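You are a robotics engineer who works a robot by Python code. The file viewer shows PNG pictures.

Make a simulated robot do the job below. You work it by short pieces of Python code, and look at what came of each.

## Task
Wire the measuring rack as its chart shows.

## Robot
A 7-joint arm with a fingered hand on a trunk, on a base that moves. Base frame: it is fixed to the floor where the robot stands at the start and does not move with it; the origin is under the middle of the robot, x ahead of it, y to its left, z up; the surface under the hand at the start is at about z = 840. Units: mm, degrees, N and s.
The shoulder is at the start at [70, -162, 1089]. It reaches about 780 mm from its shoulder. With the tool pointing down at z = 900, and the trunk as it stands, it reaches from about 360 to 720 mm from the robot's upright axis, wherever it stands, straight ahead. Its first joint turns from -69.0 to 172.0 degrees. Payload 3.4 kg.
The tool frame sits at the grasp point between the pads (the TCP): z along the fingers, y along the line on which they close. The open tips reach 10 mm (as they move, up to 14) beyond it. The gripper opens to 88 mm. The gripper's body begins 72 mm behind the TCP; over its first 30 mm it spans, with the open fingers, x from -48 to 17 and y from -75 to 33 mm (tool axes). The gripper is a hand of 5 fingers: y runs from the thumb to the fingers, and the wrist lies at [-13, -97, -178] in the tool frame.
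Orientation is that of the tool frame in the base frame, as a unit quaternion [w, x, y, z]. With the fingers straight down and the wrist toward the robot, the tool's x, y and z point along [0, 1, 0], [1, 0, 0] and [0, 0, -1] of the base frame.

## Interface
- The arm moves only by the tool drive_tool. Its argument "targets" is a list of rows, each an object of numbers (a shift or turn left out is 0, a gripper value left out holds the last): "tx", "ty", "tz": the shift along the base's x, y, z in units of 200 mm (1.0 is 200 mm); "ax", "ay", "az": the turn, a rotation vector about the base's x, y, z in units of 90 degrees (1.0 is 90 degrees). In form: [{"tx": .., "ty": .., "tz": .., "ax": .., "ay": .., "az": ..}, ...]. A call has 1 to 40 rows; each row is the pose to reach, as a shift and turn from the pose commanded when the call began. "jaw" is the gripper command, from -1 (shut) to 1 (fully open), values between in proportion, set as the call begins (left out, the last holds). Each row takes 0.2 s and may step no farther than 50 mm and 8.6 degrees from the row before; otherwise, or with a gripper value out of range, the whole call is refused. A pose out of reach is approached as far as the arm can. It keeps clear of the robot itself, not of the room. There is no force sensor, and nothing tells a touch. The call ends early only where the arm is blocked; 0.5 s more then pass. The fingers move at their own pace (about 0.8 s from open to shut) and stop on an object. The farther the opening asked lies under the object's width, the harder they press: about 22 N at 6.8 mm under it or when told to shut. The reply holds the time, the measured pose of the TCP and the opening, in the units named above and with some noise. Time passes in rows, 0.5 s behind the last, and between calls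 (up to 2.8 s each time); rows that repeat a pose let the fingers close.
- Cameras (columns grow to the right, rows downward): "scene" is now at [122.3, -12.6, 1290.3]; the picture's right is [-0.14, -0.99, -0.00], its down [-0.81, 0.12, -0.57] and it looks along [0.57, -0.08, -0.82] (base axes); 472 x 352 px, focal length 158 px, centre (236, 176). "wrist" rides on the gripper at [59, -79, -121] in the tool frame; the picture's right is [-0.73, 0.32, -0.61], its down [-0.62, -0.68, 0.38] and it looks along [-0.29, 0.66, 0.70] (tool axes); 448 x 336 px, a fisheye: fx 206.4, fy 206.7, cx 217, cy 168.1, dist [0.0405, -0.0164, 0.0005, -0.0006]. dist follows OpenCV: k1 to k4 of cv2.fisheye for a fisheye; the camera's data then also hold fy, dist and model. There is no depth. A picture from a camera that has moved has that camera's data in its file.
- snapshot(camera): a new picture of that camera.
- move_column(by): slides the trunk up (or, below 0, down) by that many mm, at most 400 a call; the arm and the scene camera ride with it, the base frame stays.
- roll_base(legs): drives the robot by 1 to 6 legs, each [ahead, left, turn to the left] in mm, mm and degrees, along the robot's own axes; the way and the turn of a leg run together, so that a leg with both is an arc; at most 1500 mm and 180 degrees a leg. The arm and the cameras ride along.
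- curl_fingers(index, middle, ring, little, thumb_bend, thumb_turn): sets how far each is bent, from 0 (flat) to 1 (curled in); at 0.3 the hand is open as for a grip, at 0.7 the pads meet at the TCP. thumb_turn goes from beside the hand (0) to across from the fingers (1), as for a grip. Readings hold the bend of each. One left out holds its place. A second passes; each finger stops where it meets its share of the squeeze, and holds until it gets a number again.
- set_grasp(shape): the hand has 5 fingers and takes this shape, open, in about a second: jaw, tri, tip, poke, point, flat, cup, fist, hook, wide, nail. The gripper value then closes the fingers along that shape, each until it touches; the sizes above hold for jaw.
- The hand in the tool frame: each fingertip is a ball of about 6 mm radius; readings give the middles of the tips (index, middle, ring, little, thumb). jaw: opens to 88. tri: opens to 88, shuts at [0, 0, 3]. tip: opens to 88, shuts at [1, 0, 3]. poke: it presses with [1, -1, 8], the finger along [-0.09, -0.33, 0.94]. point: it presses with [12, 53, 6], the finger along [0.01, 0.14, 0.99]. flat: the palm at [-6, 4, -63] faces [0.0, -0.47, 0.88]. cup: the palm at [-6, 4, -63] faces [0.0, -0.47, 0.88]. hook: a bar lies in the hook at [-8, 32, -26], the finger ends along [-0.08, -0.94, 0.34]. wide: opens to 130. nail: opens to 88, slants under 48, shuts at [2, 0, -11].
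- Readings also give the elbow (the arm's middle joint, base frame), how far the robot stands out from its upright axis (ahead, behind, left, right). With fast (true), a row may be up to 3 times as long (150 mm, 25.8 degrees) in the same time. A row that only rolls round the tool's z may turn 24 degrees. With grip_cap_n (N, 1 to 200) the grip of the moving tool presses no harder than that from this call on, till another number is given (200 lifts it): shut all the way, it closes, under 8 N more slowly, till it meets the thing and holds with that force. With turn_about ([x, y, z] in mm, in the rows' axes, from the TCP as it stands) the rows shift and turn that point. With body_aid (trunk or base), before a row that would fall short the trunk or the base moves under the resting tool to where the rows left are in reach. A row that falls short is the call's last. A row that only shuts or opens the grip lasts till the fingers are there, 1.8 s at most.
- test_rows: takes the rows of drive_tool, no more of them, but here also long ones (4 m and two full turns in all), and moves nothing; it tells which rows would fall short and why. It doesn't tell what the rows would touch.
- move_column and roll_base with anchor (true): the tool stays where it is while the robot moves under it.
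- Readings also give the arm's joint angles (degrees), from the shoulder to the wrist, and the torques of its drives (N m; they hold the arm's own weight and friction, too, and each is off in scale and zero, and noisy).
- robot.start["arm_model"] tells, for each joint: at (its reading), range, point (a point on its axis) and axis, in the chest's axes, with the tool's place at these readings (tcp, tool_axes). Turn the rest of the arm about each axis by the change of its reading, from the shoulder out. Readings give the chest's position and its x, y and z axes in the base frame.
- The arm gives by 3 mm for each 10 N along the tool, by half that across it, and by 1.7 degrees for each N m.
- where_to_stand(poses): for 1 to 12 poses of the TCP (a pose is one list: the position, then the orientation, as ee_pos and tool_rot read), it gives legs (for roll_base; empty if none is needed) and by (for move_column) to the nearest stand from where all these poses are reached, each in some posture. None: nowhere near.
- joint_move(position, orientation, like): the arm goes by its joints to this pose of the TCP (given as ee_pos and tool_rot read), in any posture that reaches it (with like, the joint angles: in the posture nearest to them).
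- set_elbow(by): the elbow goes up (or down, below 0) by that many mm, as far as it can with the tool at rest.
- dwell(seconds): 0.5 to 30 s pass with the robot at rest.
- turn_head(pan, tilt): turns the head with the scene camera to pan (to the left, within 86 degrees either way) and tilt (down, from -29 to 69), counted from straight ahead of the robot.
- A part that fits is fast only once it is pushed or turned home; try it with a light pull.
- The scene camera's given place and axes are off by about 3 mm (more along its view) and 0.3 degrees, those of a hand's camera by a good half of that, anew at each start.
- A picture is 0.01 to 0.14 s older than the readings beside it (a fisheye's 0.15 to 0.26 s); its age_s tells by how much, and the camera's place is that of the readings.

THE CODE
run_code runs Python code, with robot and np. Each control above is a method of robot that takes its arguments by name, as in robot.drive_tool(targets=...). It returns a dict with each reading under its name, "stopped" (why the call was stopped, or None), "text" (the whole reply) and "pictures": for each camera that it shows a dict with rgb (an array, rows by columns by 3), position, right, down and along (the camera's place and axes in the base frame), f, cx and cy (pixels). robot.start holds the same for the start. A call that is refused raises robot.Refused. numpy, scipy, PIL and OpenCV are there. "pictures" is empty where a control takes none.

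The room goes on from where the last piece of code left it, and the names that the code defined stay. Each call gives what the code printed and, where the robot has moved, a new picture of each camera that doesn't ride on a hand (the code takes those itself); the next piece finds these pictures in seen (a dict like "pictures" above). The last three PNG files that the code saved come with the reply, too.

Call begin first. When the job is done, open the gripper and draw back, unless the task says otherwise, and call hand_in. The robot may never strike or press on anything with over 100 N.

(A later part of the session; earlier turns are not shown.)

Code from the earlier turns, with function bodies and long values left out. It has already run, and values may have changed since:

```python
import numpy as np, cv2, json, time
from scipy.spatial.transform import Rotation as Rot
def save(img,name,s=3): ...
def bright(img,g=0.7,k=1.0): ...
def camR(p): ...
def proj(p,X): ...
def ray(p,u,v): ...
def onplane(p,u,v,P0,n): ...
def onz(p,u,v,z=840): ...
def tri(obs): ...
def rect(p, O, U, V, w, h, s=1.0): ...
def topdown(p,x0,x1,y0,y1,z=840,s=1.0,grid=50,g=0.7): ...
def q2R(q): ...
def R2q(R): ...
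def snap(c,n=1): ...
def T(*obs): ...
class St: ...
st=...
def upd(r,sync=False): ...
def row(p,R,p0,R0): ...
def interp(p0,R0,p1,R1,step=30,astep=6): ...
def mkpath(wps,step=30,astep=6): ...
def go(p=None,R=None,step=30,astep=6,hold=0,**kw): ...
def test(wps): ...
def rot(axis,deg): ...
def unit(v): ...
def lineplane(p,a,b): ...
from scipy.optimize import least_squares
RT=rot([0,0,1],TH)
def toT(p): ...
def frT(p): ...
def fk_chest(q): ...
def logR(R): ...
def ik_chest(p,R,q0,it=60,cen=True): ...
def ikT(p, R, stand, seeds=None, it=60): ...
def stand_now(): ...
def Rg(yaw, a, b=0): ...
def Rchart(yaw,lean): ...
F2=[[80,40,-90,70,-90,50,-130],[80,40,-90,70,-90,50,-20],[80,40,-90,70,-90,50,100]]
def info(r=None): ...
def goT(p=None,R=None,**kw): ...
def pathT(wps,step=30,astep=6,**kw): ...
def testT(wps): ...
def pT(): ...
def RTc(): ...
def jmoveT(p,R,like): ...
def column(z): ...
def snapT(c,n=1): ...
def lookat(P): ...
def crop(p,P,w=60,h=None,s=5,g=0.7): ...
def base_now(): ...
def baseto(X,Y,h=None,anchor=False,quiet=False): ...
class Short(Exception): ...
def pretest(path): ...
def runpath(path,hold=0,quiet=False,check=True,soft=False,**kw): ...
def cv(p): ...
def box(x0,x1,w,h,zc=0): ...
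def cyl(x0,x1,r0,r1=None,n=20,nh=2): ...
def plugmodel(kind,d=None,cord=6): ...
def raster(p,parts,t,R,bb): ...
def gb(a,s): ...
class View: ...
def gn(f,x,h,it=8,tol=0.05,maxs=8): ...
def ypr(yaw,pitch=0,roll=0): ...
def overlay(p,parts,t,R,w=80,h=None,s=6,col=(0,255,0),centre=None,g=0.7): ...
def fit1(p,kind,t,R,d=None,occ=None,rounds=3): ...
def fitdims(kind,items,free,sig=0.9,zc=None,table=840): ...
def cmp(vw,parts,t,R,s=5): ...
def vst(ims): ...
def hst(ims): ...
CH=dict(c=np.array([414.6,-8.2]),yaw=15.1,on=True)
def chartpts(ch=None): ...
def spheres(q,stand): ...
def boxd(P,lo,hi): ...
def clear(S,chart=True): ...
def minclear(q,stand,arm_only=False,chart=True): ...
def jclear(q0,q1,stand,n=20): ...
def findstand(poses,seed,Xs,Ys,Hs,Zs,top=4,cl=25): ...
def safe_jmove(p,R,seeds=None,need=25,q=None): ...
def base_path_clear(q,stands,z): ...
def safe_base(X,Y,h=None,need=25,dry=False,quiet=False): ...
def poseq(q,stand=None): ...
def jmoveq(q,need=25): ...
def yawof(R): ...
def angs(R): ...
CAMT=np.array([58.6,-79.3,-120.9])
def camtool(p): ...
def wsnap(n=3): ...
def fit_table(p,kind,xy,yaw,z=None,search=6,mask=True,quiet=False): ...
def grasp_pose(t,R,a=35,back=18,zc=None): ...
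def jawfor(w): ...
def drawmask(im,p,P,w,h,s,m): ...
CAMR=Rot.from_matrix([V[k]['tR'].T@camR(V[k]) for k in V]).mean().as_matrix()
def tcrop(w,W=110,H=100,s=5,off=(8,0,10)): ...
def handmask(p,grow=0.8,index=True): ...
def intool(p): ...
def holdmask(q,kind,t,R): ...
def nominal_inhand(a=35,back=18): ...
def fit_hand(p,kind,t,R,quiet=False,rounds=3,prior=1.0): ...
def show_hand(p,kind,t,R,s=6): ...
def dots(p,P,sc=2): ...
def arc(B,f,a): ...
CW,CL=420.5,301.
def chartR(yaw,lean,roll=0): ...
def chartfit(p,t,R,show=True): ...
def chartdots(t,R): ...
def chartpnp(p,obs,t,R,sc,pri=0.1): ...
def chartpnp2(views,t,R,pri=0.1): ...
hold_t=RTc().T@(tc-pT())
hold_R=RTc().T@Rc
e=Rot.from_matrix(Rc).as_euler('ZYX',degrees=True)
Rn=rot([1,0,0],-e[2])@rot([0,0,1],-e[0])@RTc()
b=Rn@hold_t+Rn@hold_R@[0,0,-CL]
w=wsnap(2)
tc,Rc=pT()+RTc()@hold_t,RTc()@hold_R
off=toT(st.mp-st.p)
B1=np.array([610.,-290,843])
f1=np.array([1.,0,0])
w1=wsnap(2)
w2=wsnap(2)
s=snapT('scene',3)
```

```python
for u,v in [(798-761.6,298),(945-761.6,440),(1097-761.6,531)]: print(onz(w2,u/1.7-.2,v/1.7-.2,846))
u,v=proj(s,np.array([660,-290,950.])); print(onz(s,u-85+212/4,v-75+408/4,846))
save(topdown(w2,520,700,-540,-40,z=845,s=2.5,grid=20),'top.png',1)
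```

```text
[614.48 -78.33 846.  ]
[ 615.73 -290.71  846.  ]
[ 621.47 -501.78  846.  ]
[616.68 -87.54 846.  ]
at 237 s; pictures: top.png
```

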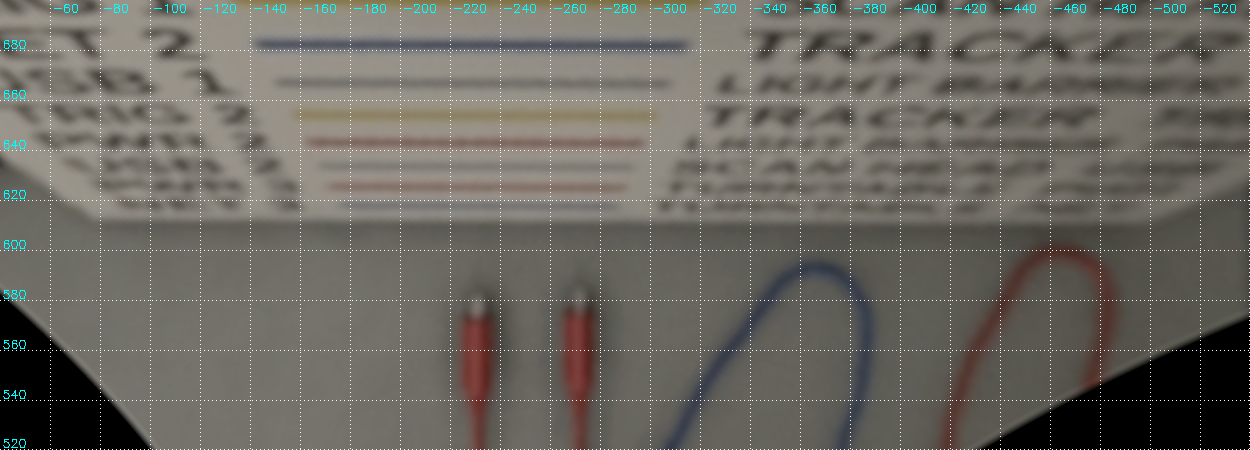

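```python
pathT([(arc(B1,f1,a)+[-1,0,1.0],None) for a in (28,29.5)],step=4,hold=2)
go(hold=5,jaw=jawfor(34))
ax=RTc()[:,2]
goT(pT()-ax*42,step=8); goT(pT()+[-30,0,25],step=15); goT([600,-280,1200])
CH.update(c=np.array([611.,-290]),yaw=0,on=True)
safe_base(-120,250,15)
lookat([600,100,900]); s=snapT('scene',4)
save(bright(s['rgb']),'scene.png',3)
```

```text
t 238.9 posT [ 745.3 -291.5 1083.9] err [ 0.9 -1.5  0.6] rerr [-0.3  0.3  0.1] q [ 48  65 -39  40  67 -63  10] elb [ 439 -338 1316] w 0.1 chz 1399.6
t 241.1 posT [ 745.9 -290.6 1083.3] err [ 1.5 -0.6  0. ] rerr [-0.1 -0.  -0. ] q [ 47  65 -39  41  67 -63  10] elb [ 439 -342 1319] w 33.3 chz 1399.5
t 242.8 posT [ 757.5 -290.1 1125.1] err [ 2.1 -0.8  1.3] rerr [-0.1 -0.  -0. ] q [ 56  64 -39  38  64 -68   7] elb [ 449 -327 1330] w 33.3 chz 1399.5
t 243.9 posT [ 725.6 -289.6 1147.7] err [ 0.2 -0.3 -1.1] rerr [-0.2 -0.2 -0. ] q [ 44  75 -37  59  69 -71  20] elb [ 431 -385 1349] w 33.3 chz 1399.5
t 246.1 posT [ 599.6 -280.7 1202.3] err [-0.4 -0.7  2.3] rerr [-0.1 -0.1 -0. ] q [ 34 105 -48 104  82 -60  50] elb [ 364 -462 1465] w 33.3 chz 1403.3
base [-114.5  247.3   14.6]
t 250.3 posT [ 351.3 -153.1 1200.7] err [0. 0. 0.] rerr [0. 0. 0.] q [ 34 105 -48 104  82 -60  50] elb [  55 -189 1463] w 33.3 chz 1403.3
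at 252 s; pictures: scene, scene.png
```

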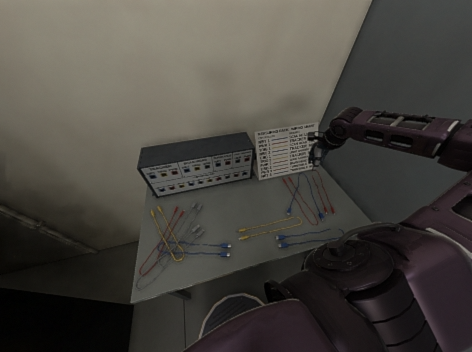

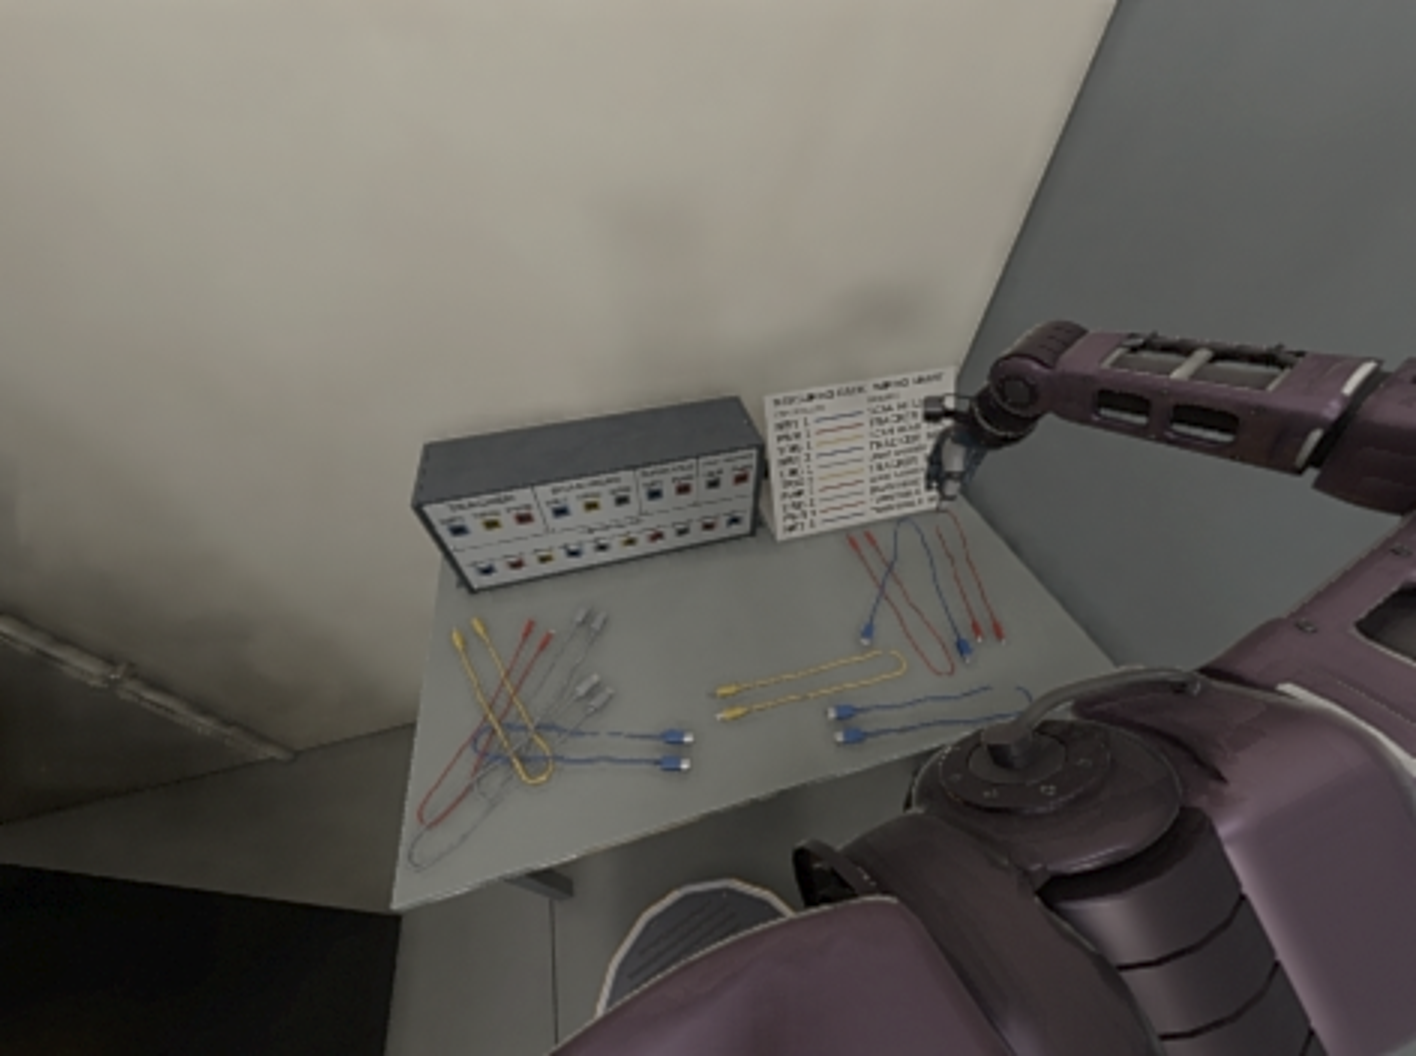

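```python
Rv=Rg(90,25,-40); print(Rv@CAMT, Rv@CAMR[:,2])
poses=[([585,y,z],Rv) for y,z in ((430,1010),(430,900),(200,900),(200,1010))]
for F in (F2[:1],[[45,100,-98,94,90,-30,27]]):
    res=findstand(poses,F,(-200,-120),(400,500,600),(0,20),(1100,1200,1300),cl=15,top=3)
```

```text
[-147.1     2.02   51.94] [ 0.99  0.03 -0.15]
5.6 62 (-120, 500, 0, 1200) [  48.   24.  -40.   78. -158.   26. -138.] [  41.   17.  -38.   61. -153.    8. -153.] [  67.   34. -110.   25. -127.  -37. -112.] [  84.   50. -111.   56. -128.  -20. -116.]
4.9 60 (-120, 500, 20, 1200) [  25.   44.  -15.   94. -159.   30. -134.] [  19.   33.  -10.   79. -155.   14. -152.] [  45.   67.  -79.   48. -127.  -32. -124.] [  61.   81.  -84.   68. -132.  -19. -118.]
0.7 54 (-120, 600, 20, 1100) [  52.   77.  -51.   94. -146.   18. -111.] [  19.   60.  -16.   87. -142.   14. -137.] [  70.   72. -108.   31. -140.  -46.  -95.] [ 113.   80. -133.   46. -163.  -37.  -77.]
41.6 62 (-120, 400, 20, 1200) [ 58.  50. -68.  92.  -9. -39. 102.] [ 36.  37. -48.  77. -30. -26. 103.] [ 16.  52. -18.  69. -30.   7. 103.] [ 29.  72. -37.  85.  -6.  -6. 101.]
39.2 40 (-120, 400, 0, 1100) [ 73.  21. -68.  80.  13. -40.  77.] [ 56.  16. -58.  73.  -3. -30.  75.] [ 62.  45. -70.  70.  25.  -4.  66.] [ 82.  51. -84.  78.  46. -11.  60.]
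37.9 46 (-120, 500, 0, 1100) [ 71.  35. -65.  84.  23. -32.  68.] [ 54.  29. -56.  77.  10. -22.  67.] [ 74.  50. -93.  54.  28.  17.  78.] [  96.   54. -109.   64.   16.   12.  101.]
at 252 s; pictures: none, as the robot has not moved
```

```python
r=robot.set_grasp(shape='tip'); upd(r); go(hold=2,jaw=jawfor(20),quiet=True)
safe_base(-120,420,12)
q,e,m,el,wr=ikT([520,300,1230],Rv,stand_now(),[[58,50,-68,92,-9,-39,102]]); safe_jmove([520,300,1230],Rv,q=q)
column(1180)
RV=[]
def hop(p,R,need=15):
    q,e,m,el,wr=ikT(p,R,stand_now(),[st.q])
    if e>1.5: raise Short('no ik')
    c=jclear(st.q,q,stand_now(),8)
    if c[0][0]<need: raise Short('clearance %s'%(c,))
    r=robot.joint_move(position=[float(v) for v in frT(p)],orientation=R2q(RT@R),like=[float(v) for v in q]); upd(r); st.p=frT(p); st.R=RT@R
    if r['stopped']: upd(r,True); raise Short(r['stopped'])
    upd(robot.dwell(seconds=0.5))
for y,z in [(440,960),(440,885),(330,885),(330,960),(220,960),(220,885)]:
    hop([590,y,z],Rv); RV.append(wsnap(4)); info()
def panel(p,y0,y1,z0,z1,s=2,X=634,g=0.8,grid=0):
    im=bright(rect(p,[X,y1,z1],[0,-1,0],[0,0,-1],y1-y0,z1-z0,s),g).copy()
    if grid:
        for z in np.arange(np.ceil(z0/grid)*grid,z1,grid):
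            r=min(int((z1-z)*s),im.shape[0]-1); im[r,::4]=(0,255,0); cv2.putText(im,str(int(z)),(2,r-2),0,0.4,(0,160,255),1)
        for y in np.arange(np.ceil(y0/grid)*grid,y1,grid):
            c=min(int((y1-y)*s),im.shape[1]-1); im[::4,c]=(0,255,0); cv2.putText(im,str(int(y)),(c+2,12),0,0.4,(0,160,255),1)
    return im
save(hst([bright(RV[1]['rgb']),bright(RV[3]['rgb'])]),'wrist.png',2)
```

```text
base [-122.5  417.5   11.9]
t 257.3 posT [ 326.3   -2.3 1202.5] err [0. 0. 0.] rerr [0. 0. 0.] q [ 34 105 -48 104  82 -60  50] elb [  27  -26 1467] w 19.4 chz 1402.9
jmove [ 37.  62. -45. 107.   3. -30.  86.] ((np.float64(154.32210862578606), 'rack', 25), array([ 325.,   -2., 1177.]), array([ 520.,  300., 1230.]))
t 260.0 posT [ 519.3  300.6 1228.9] err [-0.7  0.6 -1.1] rerr [ 0.2  0.1 -0. ] q [ 37  62 -44 108   3 -30  85] elb [ 149   37 1287] w 19.4 chz 1403.1
t 263.0 posT [ 520.7  300.7 1006.9] err [0. 0. 0.] rerr [0. 0. 0.] q [ 38  62 -46 108   3 -30  86] elb [ 147   38 1060] w 19.4 chz 1178.4
t 265.1 posT [589.5 439.8 960.1] err [-0.5 -0.2  0.1] rerr [ 0.1  0.2 -0. ] q [ 44  29 -44  82  -4 -31  71] elb [216 185 993] w 19.4 chz 1179.8
t 266.6 posT [589.8 439.6 884.4] err [-0.2 -0.4 -0.6] rerr [-0.  -0.2  0. ] q [ 34  19 -30  70 -10 -18  61] elb [184 234 950] w 19.4 chz 1180.0
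t 268.2 posT [589.2 331.1 885.3] err [-0.8  1.1  0.3] rerr [ 0.2 -0.1 -0.1] q [ 32  34 -31  73  10 -10  52] elb [170 150 970] w 19.4 chz 1179.7
t 269.7 posT [590.  331.1 959.4] err [-0.   1.1 -0.6] rerr [ 0.2 -0.1 -0.1] q [ 36  40 -31  84  17 -22  51] elb [182 130 990] w 19.4 chz 1179.4
t 271.3 posT [590.3 220.5 960.4] err [0.3 0.5 0.4] rerr [ 0. -0. -0.] q [ 40  57 -45  77  36  -6  49] elb [ 163   62 1051] w 19.4 chz 1179.9
t 272.9 posT [590.1 221.  885.1] err [0.1 1.  0.1] rerr [ 0. -0. -0.] q [ 37  50 -46  65  34   5  46] elb [ 167   87 1019] w 19.4 chz 1179.9
at 273 s; pictures: scene, wrist.png
```

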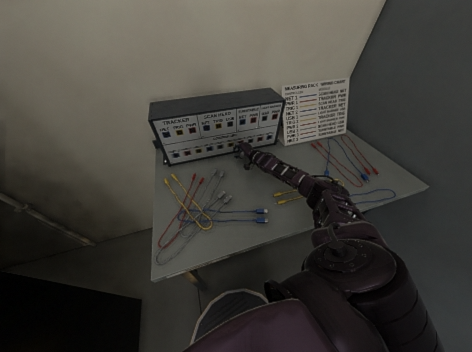

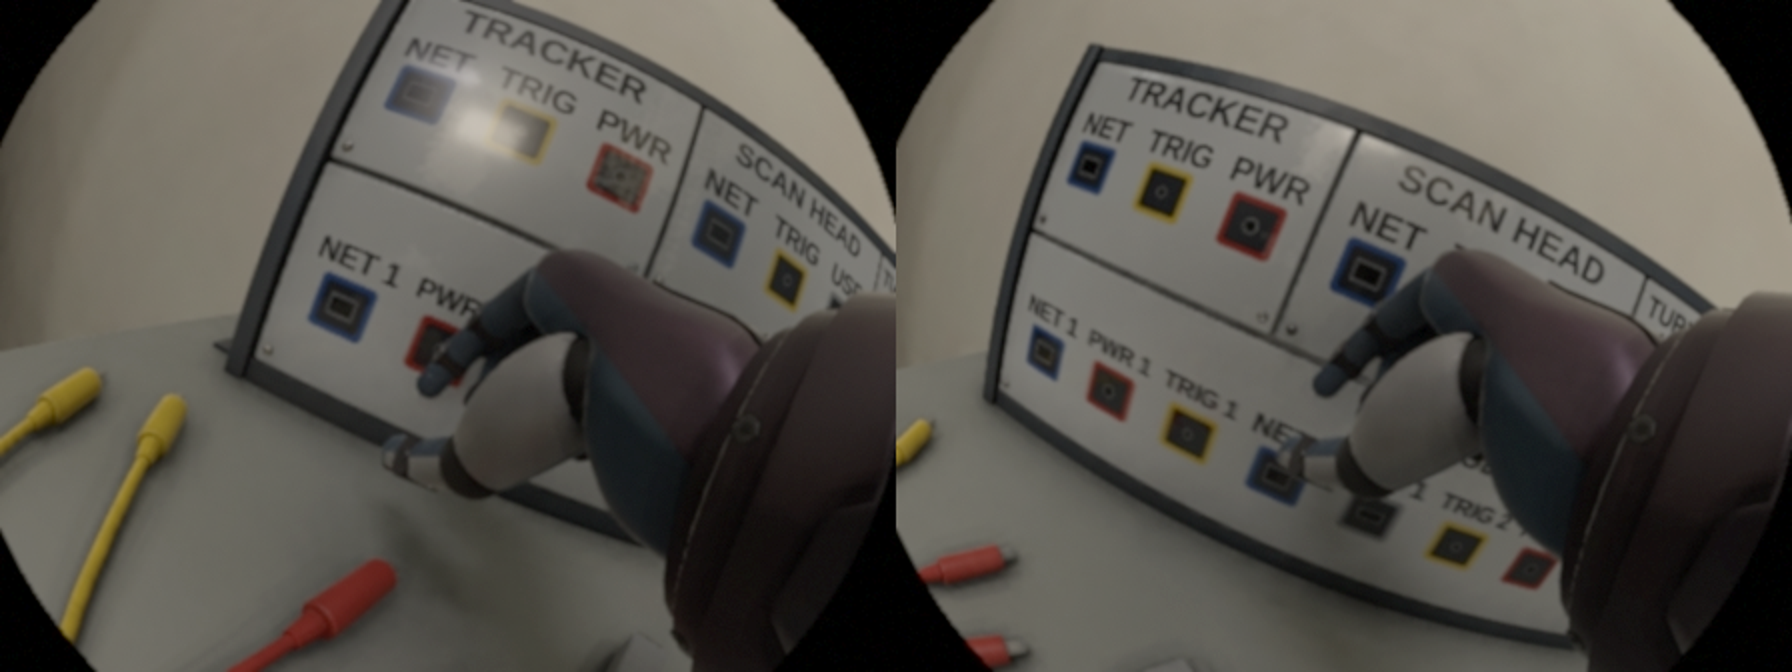

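```python
hop([570,220,900],Rv)
safe_base(-120,190,None)
for y,z in [(110,885),(110,960),(0,960),(0,885),(-40,920)]:
    hop([590,y,z],Rv); RV.append(wsnap(4)); info()
rows=[]
for i in (0,3,4,7,8):
    y=RV[i]['position'][1]; y=round(y/10)*10
    rows.append(panel(RV[i],y-50,y+130,840,1100,s=1.9,grid=20))
save(hst(rows),'panel.png',1)
```

```text
base [-118.2  187.1   12. ]
t 276.0 posT [574.1 -10.4 900.4] err [0. 0. 0.] rerr [0. 0. 0.] q [ 29  52 -36  75  34  -1  44] elb [ 148 -163 1011] w 19.4 chz 1180.0
t 277.8 posT [591.2 111.  884.9] err [ 1.2  1.  -0.1] rerr [ 0.2 -0.1  0.1] q [ 29  29 -22  74  24 -13  31] elb [167 -59 953] w 19.4 chz 1180.9
t 279.3 posT [590.1 109.9 959.6] err [ 0.1 -0.1 -0.4] rerr [ 0.2 -0.1  0.1] q [ 31  32 -20  85  24 -26  33] elb [176 -75 969] w 19.4 chz 1180.9
t 281.0 posT [590.8  -0.5 960.9] err [ 0.8 -0.5  0.9] rerr [ 0.3 -0.1  0.1] q [ 34  52 -32  79  50 -11  28] elb [ 163 -156 1025] w 19.4 chz 1180.9
t 282.5 posT [590.6   1.  884. ] err [ 0.6  1.  -1. ] rerr [0.1 0.1 0.1] q [ 36  50 -46  67  54   4  27] elb [ 170 -142 1019] w 19.4 chz 1180.9
t 284.0 posT [590.1 -39.9 919.4] err [ 0.1  0.1 -0.6] rerr [ 0. -0. -0.] q [ 42  58 -55  69  48   6  41] elb [ 168 -174 1056] w 19.4 chz 1181.2
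at 284 s; pictures: scene, panel.png
```

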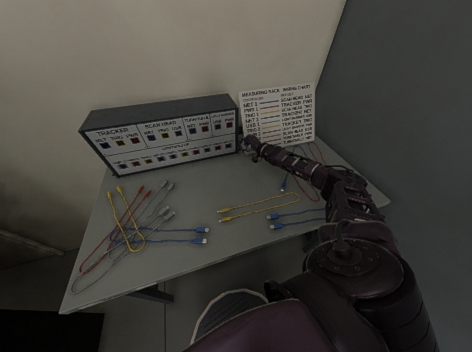

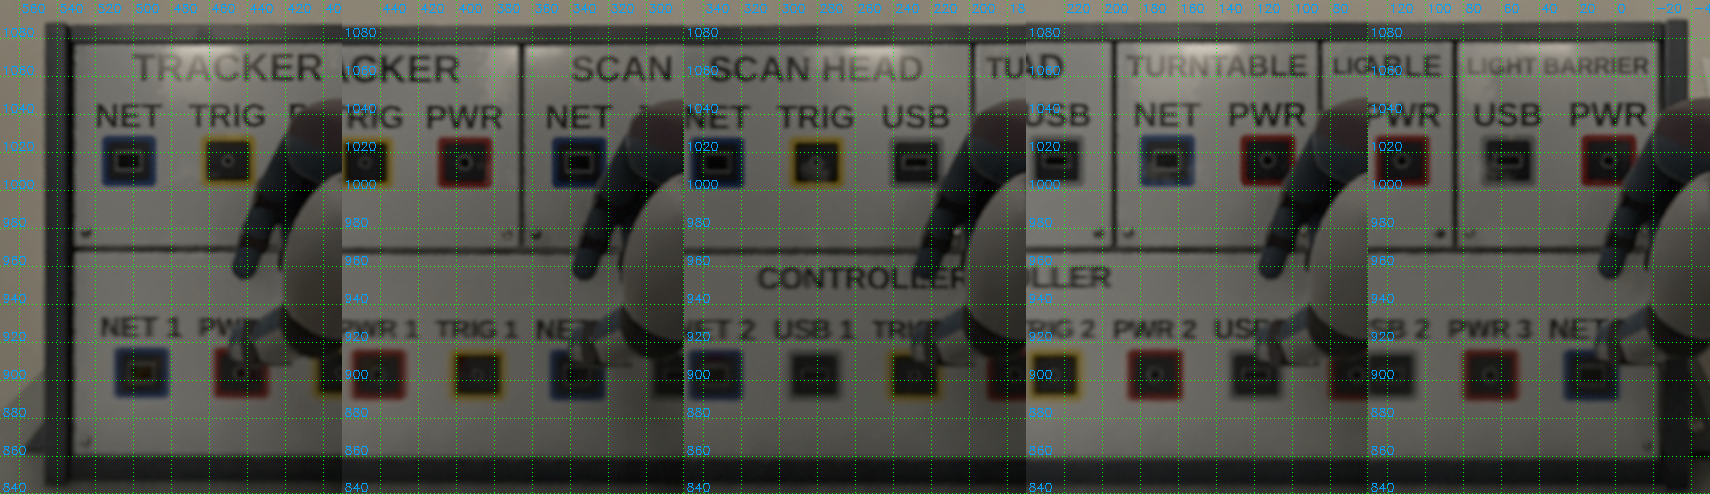

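```python
SN=['NET 1','PWR 1','TRIG 1','NET 2','USB 1','TRIG 2','PWR 2','USB 2','PWR 3','NET 3','TR NET','TR TRIG','TR PWR','SH NET','SH TRIG','SH USB','TT NET','TT PWR','LB USB','LB PWR']
SK=['net','pwr','trig','net','usb','trig','pwr','usb','pwr','net','net','trig','pwr','net','trig','usb','net','pwr','usb','pwr']
SP=np.array([[634,y,903] for y in (495,442,389,336,284,231,172,119,66,13)]+[[634,y,1015] for y in (502,449,396,335,282,229,166,113,57,4)],float)
def bigmask(p,grow=3):
    occ=handmask(p,grow).astype(np.uint8)
    cv2.fillPoly(occ,[np.array([[262,122],[300,118],[380,150],[448,140],[448,336],[325,336],[325,285],[285,230],[225,250],[225,165]])],1)
    yy,xx=np.mgrid[:336,:448]; occ[np.hypot(xx-217,yy-168)>228]=1
    return occ>0
def visible(p,P,r=17,occ=None):
    occ=bigmask(p) if occ is None else occ
    uv=proj(p,np.array([P+[0,a,b] for a in (-r,0,r) for b in (-r,0,r)]))
    if uv.min()<2 or uv[:,0].max()>445 or uv[:,1].max()>333: return False
    return not occ[uv[:,1].astype(int),uv[:,0].astype(int)].any()
ims=[]
for j in range(20):
    c=[(np.linalg.norm(p['position']-SP[j]),i) for i,p in enumerate(RV) if visible(p,SP[j])]; c.sort()
    p=RV[c[0][1]]; im=panel(p,SP[j,1]-20,SP[j,1]+20,SP[j,2]-20,SP[j,2]+20,s=8,g=0.6); cv2.putText(im,SN[j]+' %d'%len(c),(2,14),0,0.5,(0,255,0),1); ims.append(im)
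save(vst([hst(ims[i:i+5]) for i in range(0,20,5)]),'panel.png',1)
```

```text
at 284 s; pictures: panel.png
```

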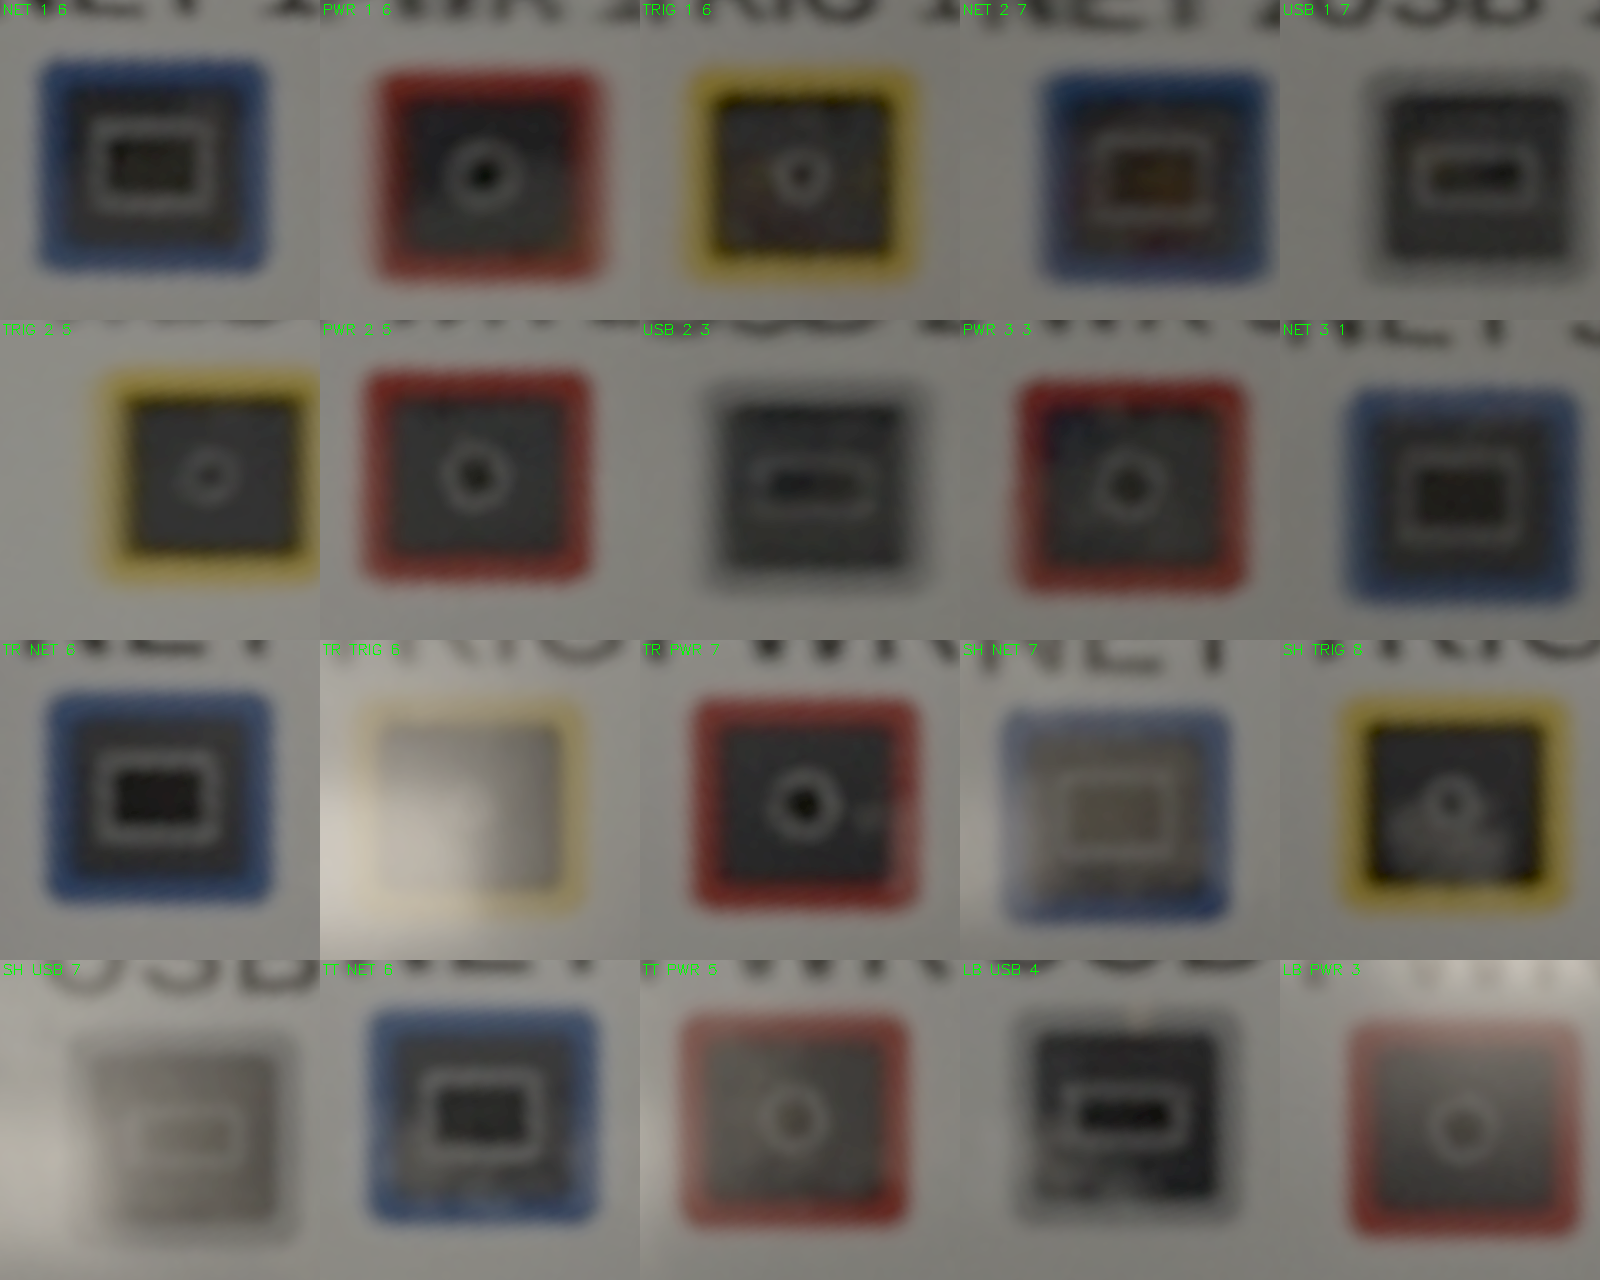

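```python
lib12='''
def flat(w,h,pri,rnd=False,cr=0):
    if rnd: a=np.arange(16)*np.pi/8; v=np.c_[0*a,w/2*np.cos(a),h/2*np.sin(a)]
    elif cr:
        v=np.array([[0,sy*(w/2-cr)+cr*np.cos(a),sz*(h/2-cr)+cr*np.sin(a)] for k,(sy,sz) in enumerate(((1,1),(-1,1),(-1,-1),(1,-1))) for a in k*np.pi/2+np.linspace(0,np.pi/2,3)])
    else: v=np.array([[0,-w/2,-h/2],[0,w/2,-h/2],[0,w/2,h/2],[0,-w/2,h/2]],float)
    return dict(v=v,F=[list(range(len(v)))],N=np.array([[-1.,0,0]]),B=np.ones((1,1)),x0=0,x1=0,kind='box',pri=pri)
HOLE=dict(net=(11.7,7.8),usb=(12,4.5),trig=(3.5,3.5),pwr=(5.5,5.5))
def sockmodel(kind):
    w,h=HOLE[kind]; r=kind in('trig','pwr')
    return [flat(28.2,26.2,4,cr=2),flat(22,20,3),flat(w+4,h+4,2,r),flat(w,h,1,r)]
def bigmask(p,grow=3):
    occ=handmask(p,grow).astype(np.uint8)
    cv2.fillPoly(occ,[np.array([[262,122],[300,118],[380,150],[448,140],[448,336],[325,336],[325,285],[285,230],[225,250],[225,165]])],1)
    yy,xx=np.mgrid[:336,:448]; occ[np.hypot(xx-217,yy-168)>228]=1
    return occ>0
def visible(p,P,r=17,occ=None):
    occ=bigmask(p) if occ is None else occ
    uv=proj(p,np.array([P+[0,a,b] for a in (-r,0,r) for b in (-r,0,r)]))
    if uv.min()<2 or uv[:,0].max()>445 or uv[:,1].max()>333: return False
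    return not occ[uv[:,1].astype(int),uv[:,0].astype(int)].any()
def shifted(p,du,dv):
    q=dict(p); q['cx']=p['cx']+du; q['cy']=p['cy']+dv; return q
def find_sock(p,P,kind,occ=None,search=0,R=np.eye(3)):
    # returns pixel of the socket's middle, rms, information matrix
    parts=sockmodel(kind); d=np.zeros(2)
    if search:
        vw=View(p,parts,P,R,margin=search+2,occ=occ,sig=1.3); vw.G=vw.G[...,:6]
        c=[((vw.res(parts,P,R,shifted(p,a,b))**2).sum(),a,b) for a in np.arange(-search,search+1,1.5) for b in np.arange(-search,search+1,1.5)]
        d=np.array(min(c)[1:])
    for k in range(2):
        q=shifted(p,*d); vw=View(q,parts,P,R,margin=3,occ=occ,sig=1.05); vw.G=vw.G[...,:3]
        if k: vw.reweight(parts,P,R,k=8)
        x,r,H=gn(lambda x:vw.res(parts,P,R,shifted(q,*x)).ravel(),np.zeros(2),[.3,.3],it=6); d=d+x
    e=vw.reweight(parts,P,R,shifted(p,*d))
    return proj(p,P)+d,e,H
'''
open('lib12.py','w').write(lib12); exec(lib12)
t0=time.time(); SP[:,0]=640; SP[:,2]-=1
OBS=[]
for i,p in enumerate(RV):
    occ=bigmask(p)
    for j in range(20):
        if visible(p,SP[j],occ=occ) and np.linalg.norm(p['position']-SP[j])<330:
            uv,e,H=find_sock(p,SP[j],SK[j],occ,search=4); OBS.append((i,j,uv,e))
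print(len(OBS),time.time()-t0,np.percentile([o[3] for o in OBS],[10,50,90,100]))
def adjust(p,m,n):
    # m: mount error (camera axes), n: per-view noise (table axes)
    q=dict(p); C=camR(p); q['position']=p['position']+C@m[:3]+n[:3]
    C=Rot.from_rotvec(np.radians(n[3:])).as_matrix()@C@Rot.from_rotvec(np.radians(m[3:])).as_matrix(); q['right'],q['down'],q['along']=C.T; return q
def BA(views,OBS,sp=0.7,sr=0.1):
    nv=len(views)
    def un(x):
        S=np.c_[x[0]+x[1]*(x[2:22]-250)/1000,x[2:22],x[22:42]]; return S,x[42:48],x[48:].reshape(nv,6)
    I=np.array([o[0] for o in OBS]); J=np.array([o[1] for o in OBS]); U=np.array([o[2] for o in OBS])
    def f(x):
        S,m,n=un(x); r=np.zeros_like(U)
        for i in range(nv):
            if (I==i).any(): r[I==i]=proj(adjust(views[i],m,n[i]),S[J[I==i]])-U[I==i]
        return np.r_[r.ravel()/0.12,m/[1.3,1.3,2.,.18,.18,.18],(n/[sp,sp,sp,sr,sr,sr]).ravel()]
    s=least_squares(f,np.r_[640,0,SP[:,1],SP[:,2],np.zeros(6+6*nv)],loss='soft_l1',f_scale=1.5)
    S,m,n=un(s.x); r=s.fun[:2*len(OBS)]*0.12
    print('rms px',r.std().round(3),'med',np.median(abs(r)).round(3),'plane',s.x[:2],'mount',m,'noise std',n.std(0)); return S,m,n
S,m,n=BA(RV,OBS); print(S); print(np.diff(S[:,1])); print(n)
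for p,k in zip(RV,n):
    true=p['position']+k[:3]; print((true-(p['cp']+p['cR']@CAMT)).round(1),(true-(p['tp']+p['tR']@CAMT)).round(1),k[:3].round(1))
```

```text
85 7.251562118530273 [ 2.05  3.    7.62 15.95]
rms px 0.874 med 0.058 plane [638.57   6.39] mount [ 0.   -0.    0.01  0.14  0.06  0.02] noise std [0.64 0.63 0.67 0.06 0.05 0.04]
[[ 640.15  497.61  900.83]
 [ 639.81  443.4   900.89]
 [ 639.46  389.45  900.97]
 [ 639.11  335.37  901.03]
 [ 638.77  281.56  901.1 ]
 [ 638.42  227.24  901.2 ]
 [ 638.08  173.47  901.3 ]
 [ 637.73  119.4   901.45]
 [ 637.39   65.76  901.6 ]
 [ 637.04   11.47  901.54]
 [ 640.2   504.88 1015.67]
 [ 639.85  450.66 1015.77]
 [ 639.51  396.77 1015.6 ]
 [ 639.11  334.51 1015.71]
 [ 638.76  280.54 1015.64]
 [ 638.42  226.49 1015.75]
 [ 638.04  167.2  1015.89]
 [ 637.7   113.23 1015.91]
 [ 637.33   56.2  1015.69]
 [ 636.99    2.69 1015.81]]
[-54.21 -53.95 -54.08 -53.81 -54.31 -53.78 -54.07 -53.64 -54.3  493.42 -54.22 -53.89 -62.25 -53.97 -54.06 -59.29 -53.97 -57.03 -53.51]
[[ 0.01  0.57 -0.14 -0.11 -0.02  0.04]
 [ 0.66  0.24 -0.68  0.1   0.09 -0.03]
 [-0.18 -0.53  0.25  0.02 -0.03 -0.08]
 [-0.12 -0.54  0.49 -0.   -0.05  0.02]
 [-0.05 -1.35  0.34  0.1  -0.06  0.09]
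 [-0.62  0.78  0.66 -0.04 -0.03 -0.02]
 [-1.5  -0.3  -1.26 -0.04  0.12 -0.05]
 [ 0.86  0.54 -0.3   0.02 -0.03  0.02]
 [ 0.74 -0.34 -0.24  0.04 -0.02 -0.01]
 [-0.28 -0.04 -0.36 -0.02  0.02  0.01]
 [ 0.17  0.72  1.29 -0.04  0.    0.02]]
[0.4 0.8 0.3] [ 0.7  0.9 -0.4] [ 0.   0.6 -0.1]
[-0.1  0.8 -1. ] [0.3 1.2 0. ] [ 0.7  0.2 -0.7]
[-0.8  0.8 -0.3] [ 0.1 -0.5 -0.3] [-0.2 -0.5  0.2]
[-0.2  0.6 -0.9] [-0.1 -0.5 -0.1] [-0.1 -0.5  0.5]
[ 0.1  0.  -0.4] [-0.1 -0.5 -0.7] [-0.  -1.4  0.3]
[-0.6  1.2 -0.5] [-0.6  0.1 -0.5] [-0.6  0.8  0.7]
[0.  0.4 0.2] [-1.1 -0.2  0.4] [-1.5 -0.3 -1.3]
[ 0.1  0.  -0.3] [0.  0.5 0.2] [ 0.9  0.5 -0.3]
[ 0.3  0.6 -0.5] [-0.4  1.6 -1.1] [ 0.7 -0.3 -0.2]
[0.5 0.7 0. ] [-0.3 -0.   0.6] [-0.3 -0.  -0.4]
[-0.2  0.8  0.1] [-0.3  0.7  0.7] [0.2 0.7 1.3]
at 284 s; pictures: none, as the robot has not moved
```

```python
lib13='''
SN=['NET 1','PWR 1','TRIG 1','NET 2','USB 1','TRIG 2','PWR 2','USB 2','PWR 3','NET 3','TR NET','TR TRIG','TR PWR','SH NET','SH TRIG','SH USB','TT NET','TT PWR','LB USB','LB PWR']
SK=['net','pwr','trig','net','usb','trig','pwr','usb','pwr','net','net','trig','pwr','net','trig','usb','net','pwr','usb','pwr']
_Y=np.array([254.5+54*(4.5-k) for k in range(10)]+[504.75,450.75,396.75,334.5,280.5,226.5,167.2,113.2,56.45,2.45])
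SP=np.c_[638.57+0.00639*(_Y-250),_Y,[901.15]*10+[1015.75]*10]
RKY=-0.37; RK=rot([0,0,1],RKY)
PAIR={0:13,1:12,2:14,3:10,4:18,5:11,6:19,7:15,8:17,9:16}
'''
open('lib13.py','w').write(lib13); exec(lib13)
t0=time.time()
for j in (0,2,4):
  for F in ([[76,30,-115,50,-135,55,-30]],[[76,30,-115,50,45,-55,150]]):
    print(SN[j])
    Y=SP[j,1]
    res=findstand([([540,Y,920],Rg(0,35)),([622,Y,903],Rg(0,35))],F,(-160,-90),(640,720),(-40,-25,-10,5,20),(1220,1300,1380),top=3)
print(time.time()-t0)
```

```text
NET 1
6.4 29 (-90, 720, 20, 1300) [  77.   51. -123.   83. -142.   75.    4.] [  70.   37. -115.   47. -135.   60.  -14.]
4.8 29 (-90, 720, 5, 1220) [  92.   32. -129.   83. -131.   76.   -3.] [  80.   21. -118.   46. -129.   66.  -24.]
3.5 29 (-90, 640, 20, 1300) [  82.   37. -130.   81. -133.   78.   10.] [  71.   27. -118.   43. -131.   65.  -12.]
NET 1
TRIG 1
TRIG 1
USB 1
USB 1
5.421180248260498
at 284 s; pictures: none, as the robot has not moved
```

```python
t0=time.time()
for j,Xs,Ys in ((0,(-160,-120),(680,725)),(1,(-160,-100),(680,725)),(2,(-140,-80),(680,725)),(4,(-140,-80),(600,720)),(7,(-80,0),(300,400,500)),(10,(-200,-120),(725,)),(14,(-140,-80),(600,720))):
    print(SN[j]); Y=SP[j,1]; Z=SP[j,2]
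    res=findstand([([565,Y,Z+10],Rg(0,35)),([622,Y,Z+2],Rg(0,35))],[[76,30,-115,50,-135,55,-30]],Xs,Ys,(0,15,30),(1260,1340,1420),top=2,cl=5)
print(time.time()-t0)
```

```text
NET 1
11.7 29 (-120, 725, 15, 1260) [  79.   40. -119.   66. -136.   69.  -10.] [  72.   26. -113.   30. -128.   57.  -29.]
9.8 29 (-120, 725, 30, 1260) [  75.   63. -114.   77. -141.   71.   -7.] [  71.   53. -111.   52. -134.   61.  -18.]
PWR 1
18.4 11 (-100, 725, 30, 1340) [  59.   61. -110.   65. -146.   58.   -1.] [  57.   47. -109.   33. -132.   45.  -18.]
17.6 11 (-100, 680, 30, 1340) [  63.   57. -113.   68. -144.   63.    2.] [  59.   45. -111.   38. -133.   51.  -13.]
TRIG 1
19.3 11 (-140, 680, 30, 1260) [  70.   67. -108.   67. -141.   62.  -15.] [  66.   51. -106.   34. -129.   49.  -31.]
15.9 11 (-80, 725, 15, 1260) [  75.   59. -113.   76. -146.   65.  -13.] [  73.   47. -111.   52. -138.   55.  -23.]
USB 1
19.7 11 (-80, 720, 30, 1260) [  55.   84. -100.   68. -144.   45.  -17.] [  54.   70.  -96.   41. -131.   37.  -35.]
15.9 11 (-140, 600, 30, 1260) [  68.   69. -106.   65. -141.   58.  -18.] [  64.   51. -105.   28. -126.   45.  -37.]
USB 2
17.7 11 (-80, 500, 15, 1260) [  72.   62. -109.   72. -146.   59.  -18.] [  70.   49. -109.   45. -136.   49.  -29.]
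16.6 11 (-80, 500, 30, 1260) [  59.   82. -101.   78. -147.   56.  -13.] [  59.   71.  -98.   56. -140.   48.  -24.]
TR NET
14.5 47 (-120, 725, 30, 1420) [  69.   57. -114.   69. -141.   66.   -3.] [  64.   45. -111.   39. -132.   55.  -18.]
8.4 47 (-120, 725, 15, 1340) [  85.   41. -122.   71. -133.   73.  -11.] [  78.   30. -115.   42. -129.   63.  -26.]
SH TRIG
22.5 46 (-80, 720, 30, 1260) [  70.   96.  -93.   82. -139.   59.  -37.] [  64.   84.  -85.   61. -135.   54.  -46.]
21.2 46 (-80, 720, 30, 1340) [  59.   88.  -98.   73. -143.   48.  -23.] [  57.   76.  -93.   50. -134.   43.  -37.]
4.396231651306152
at 284 s; pictures: none, as the robot has not moved
```

```python
hop([520,-40,940],Rv); column(1440)
safe_base(-120,450,28)
q,e,m,el,wr=ikT([520,430,1130],Rg(0,35),(-100,695,28,1440),[[59,61,-110,65,-146,58,-1]]); print(q.round(),e,m)
jmoveq(q)
safe_base(-100,695,28)
column(1320)
goT([490,400,930],Rg(0,35),hold=2)
w=wsnap(3); lookat([400,420,840]); s=snapT('scene',4)
save(bright(w['rgb']),'wrist.png',2); save(topdown(s,170,620,170,620,z=845,s=2,grid=50),'top.png',1)
```

```text
t 289.8 posT [ 520.5  -39.9 1197.9] err [0. 0. 0.] rerr [0. 0. 0.] q [ 10  59 -14  93  44  -9  34] elb [  92 -200 1278] w 19.4 chz 1436.5
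base [-118.3  444.3   28.3]
t 292.7 posT [ 557.3  401.3 1198.7] err [0. 0. 0.] rerr [0. 0. 0.] q [ 10  59 -14  93  44  -9  34] elb [ 195  133 1276] w 19.4 chz 1437.2
[  76.   77. -109.   99. -147.   81.   -7.] 1.996626031350607e-13 0.42710363489244685
jmove [  76.   77. -109.   99. -147.   81.   -7.] ((np.float64(122.71044716948077), 'rack', 25), array([ 430.,  179., 1074.]), array([ 557.,  506., 1234.]))
t 296.6 posT [ 505.   178.4 1127.7] err [-0.2 -0.3  0.5] rerr [0.3 0.1 0. ] q [  75   78 -106  100 -147   81   -8] elb [ 235  113 1401] w 19.4 chz 1435.4
base [-98.9 692.7  28.4]
t 298.6 posT [ 524.9  424.8 1125.6] err [0. 0. 0.] rerr [0. 0. 0.] q [  75   78 -107  100 -147   82   -8] elb [ 259  365 1404] w 19.4 chz 1435.0
t 300.4 posT [ 525.   427.8 1013.5] err [0. 0. 0.] rerr [0. 0. 0.] q [  73   78 -105  100 -147   82   -8] elb [ 255  363 1286] w 19.4 chz 1323.0
t 301.7 posT [490.8 399.4 930.5] err [ 0.8 -0.6  0.5] rerr [ 0.   0.2 -0.1] q [  61   75 -110   95 -154   73    6] elb [ 256  370 1263] w 19.4 chz 1323.1
at 303 s; pictures: scene, wrist.png, top.png
```

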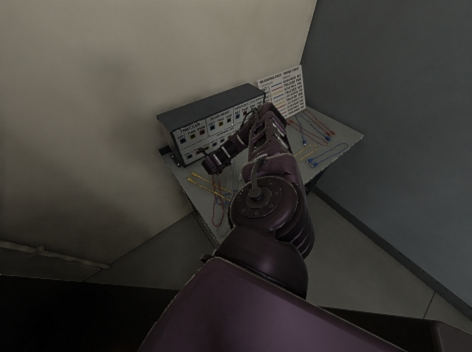

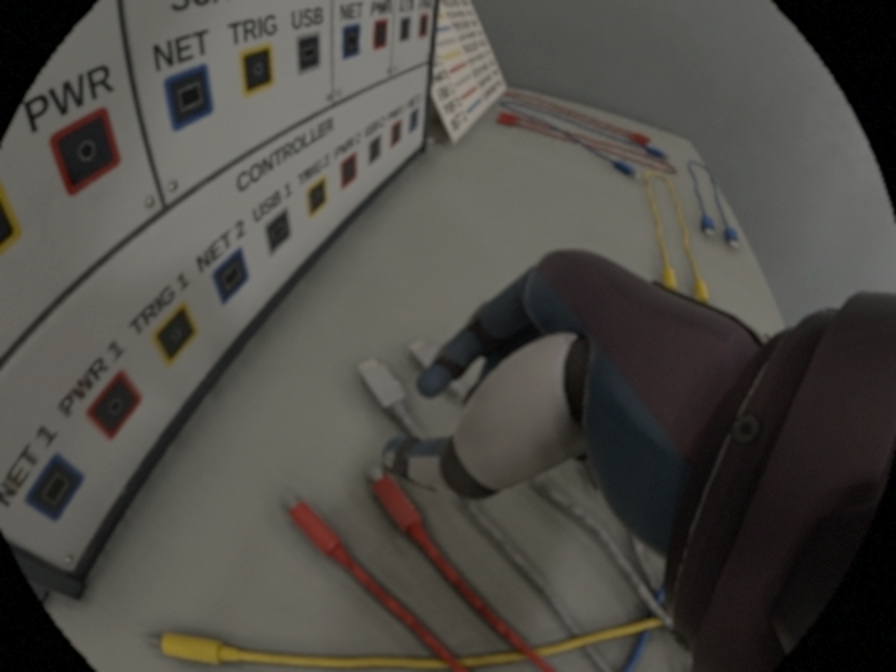

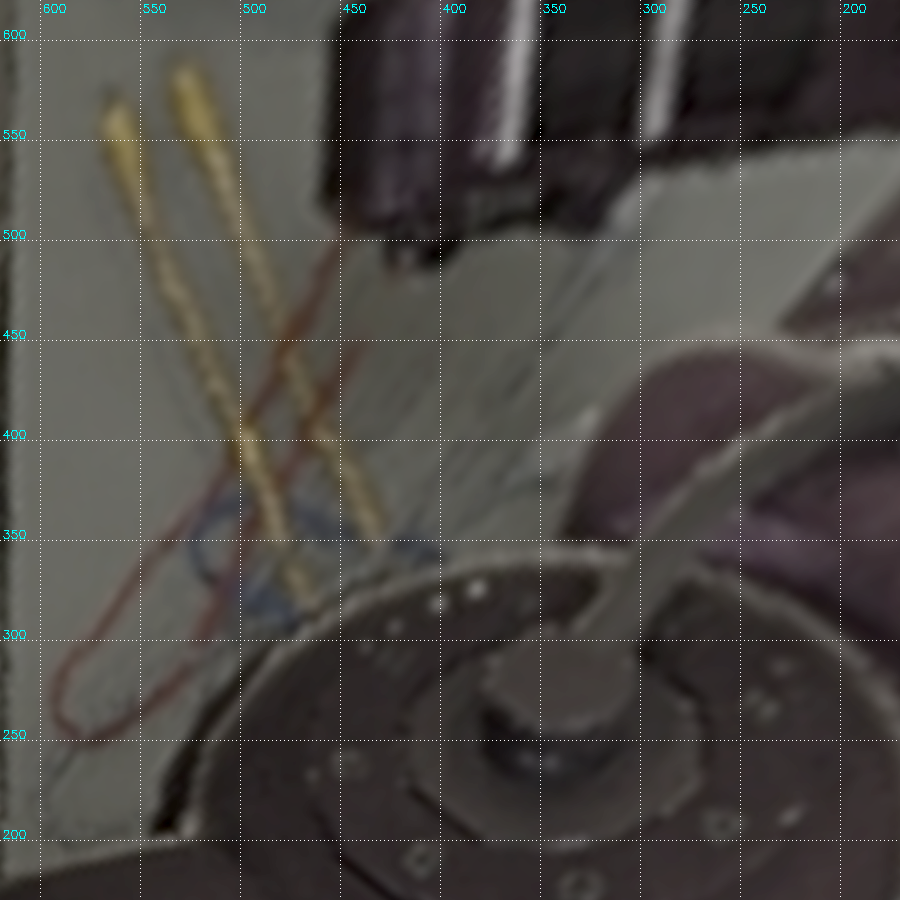

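```python
H={}
for k,(p,R) in dict(a=([505,440,880],Rg(-22,35)),b=([480,400,880],Rg(-25,35)),c=([490,345,880],Rg(-35,35)),d=([470,310,890],Rg(-30,30))).items():
    try: goT(p,R,hold=3); H[k]=wsnap(4)
    except Short as e: print(k,e)
save(hst([topdown(H['a'],470,590,380,480,z=846,s=6,grid=10),topdown(H['c'],470,590,280,380,z=845,s=6,grid=10)]),'top.png',1)
save(hst([bright(H[k]['rgb']) for k in H]),'wrist.png',1)
```

```text
t 304.6 posT [505.4 441.9 879.6] err [ 0.4  1.9 -0.4] rerr [ 0.3 -0.  -0.3] q [  64   53 -118   71 -130   77   17] elb [ 310  463 1222] w 19.4 chz 1321.2
t 305.8 posT [480.1 402.4 878.1] err [ 0.1  2.4 -1.9] rerr [ 0.2 -0.   0.1] q [  63   59 -118   76 -131   76   20] elb [ 297  434 1229] w 19.4 chz 1321.2
t 306.9 posT [489.7 347.7 878. ] err [-0.3  2.7 -2. ] rerr [ 0.1 -0.3 -0.3] q [  60   59 -115   62 -123   72   15] elb [ 296  435 1218] w 19.4 chz 1321.2
t 308.0 posT [470.3 311.7 888.8] err [ 0.3  1.7 -1.2] rerr [-0.   0.2 -0.1] q [  62   68 -116   70 -125   68    8] elb [ 274  397 1244] w 19.4 chz 1321.2
at 308 s; pictures: scene, top.png, wrist.png
```

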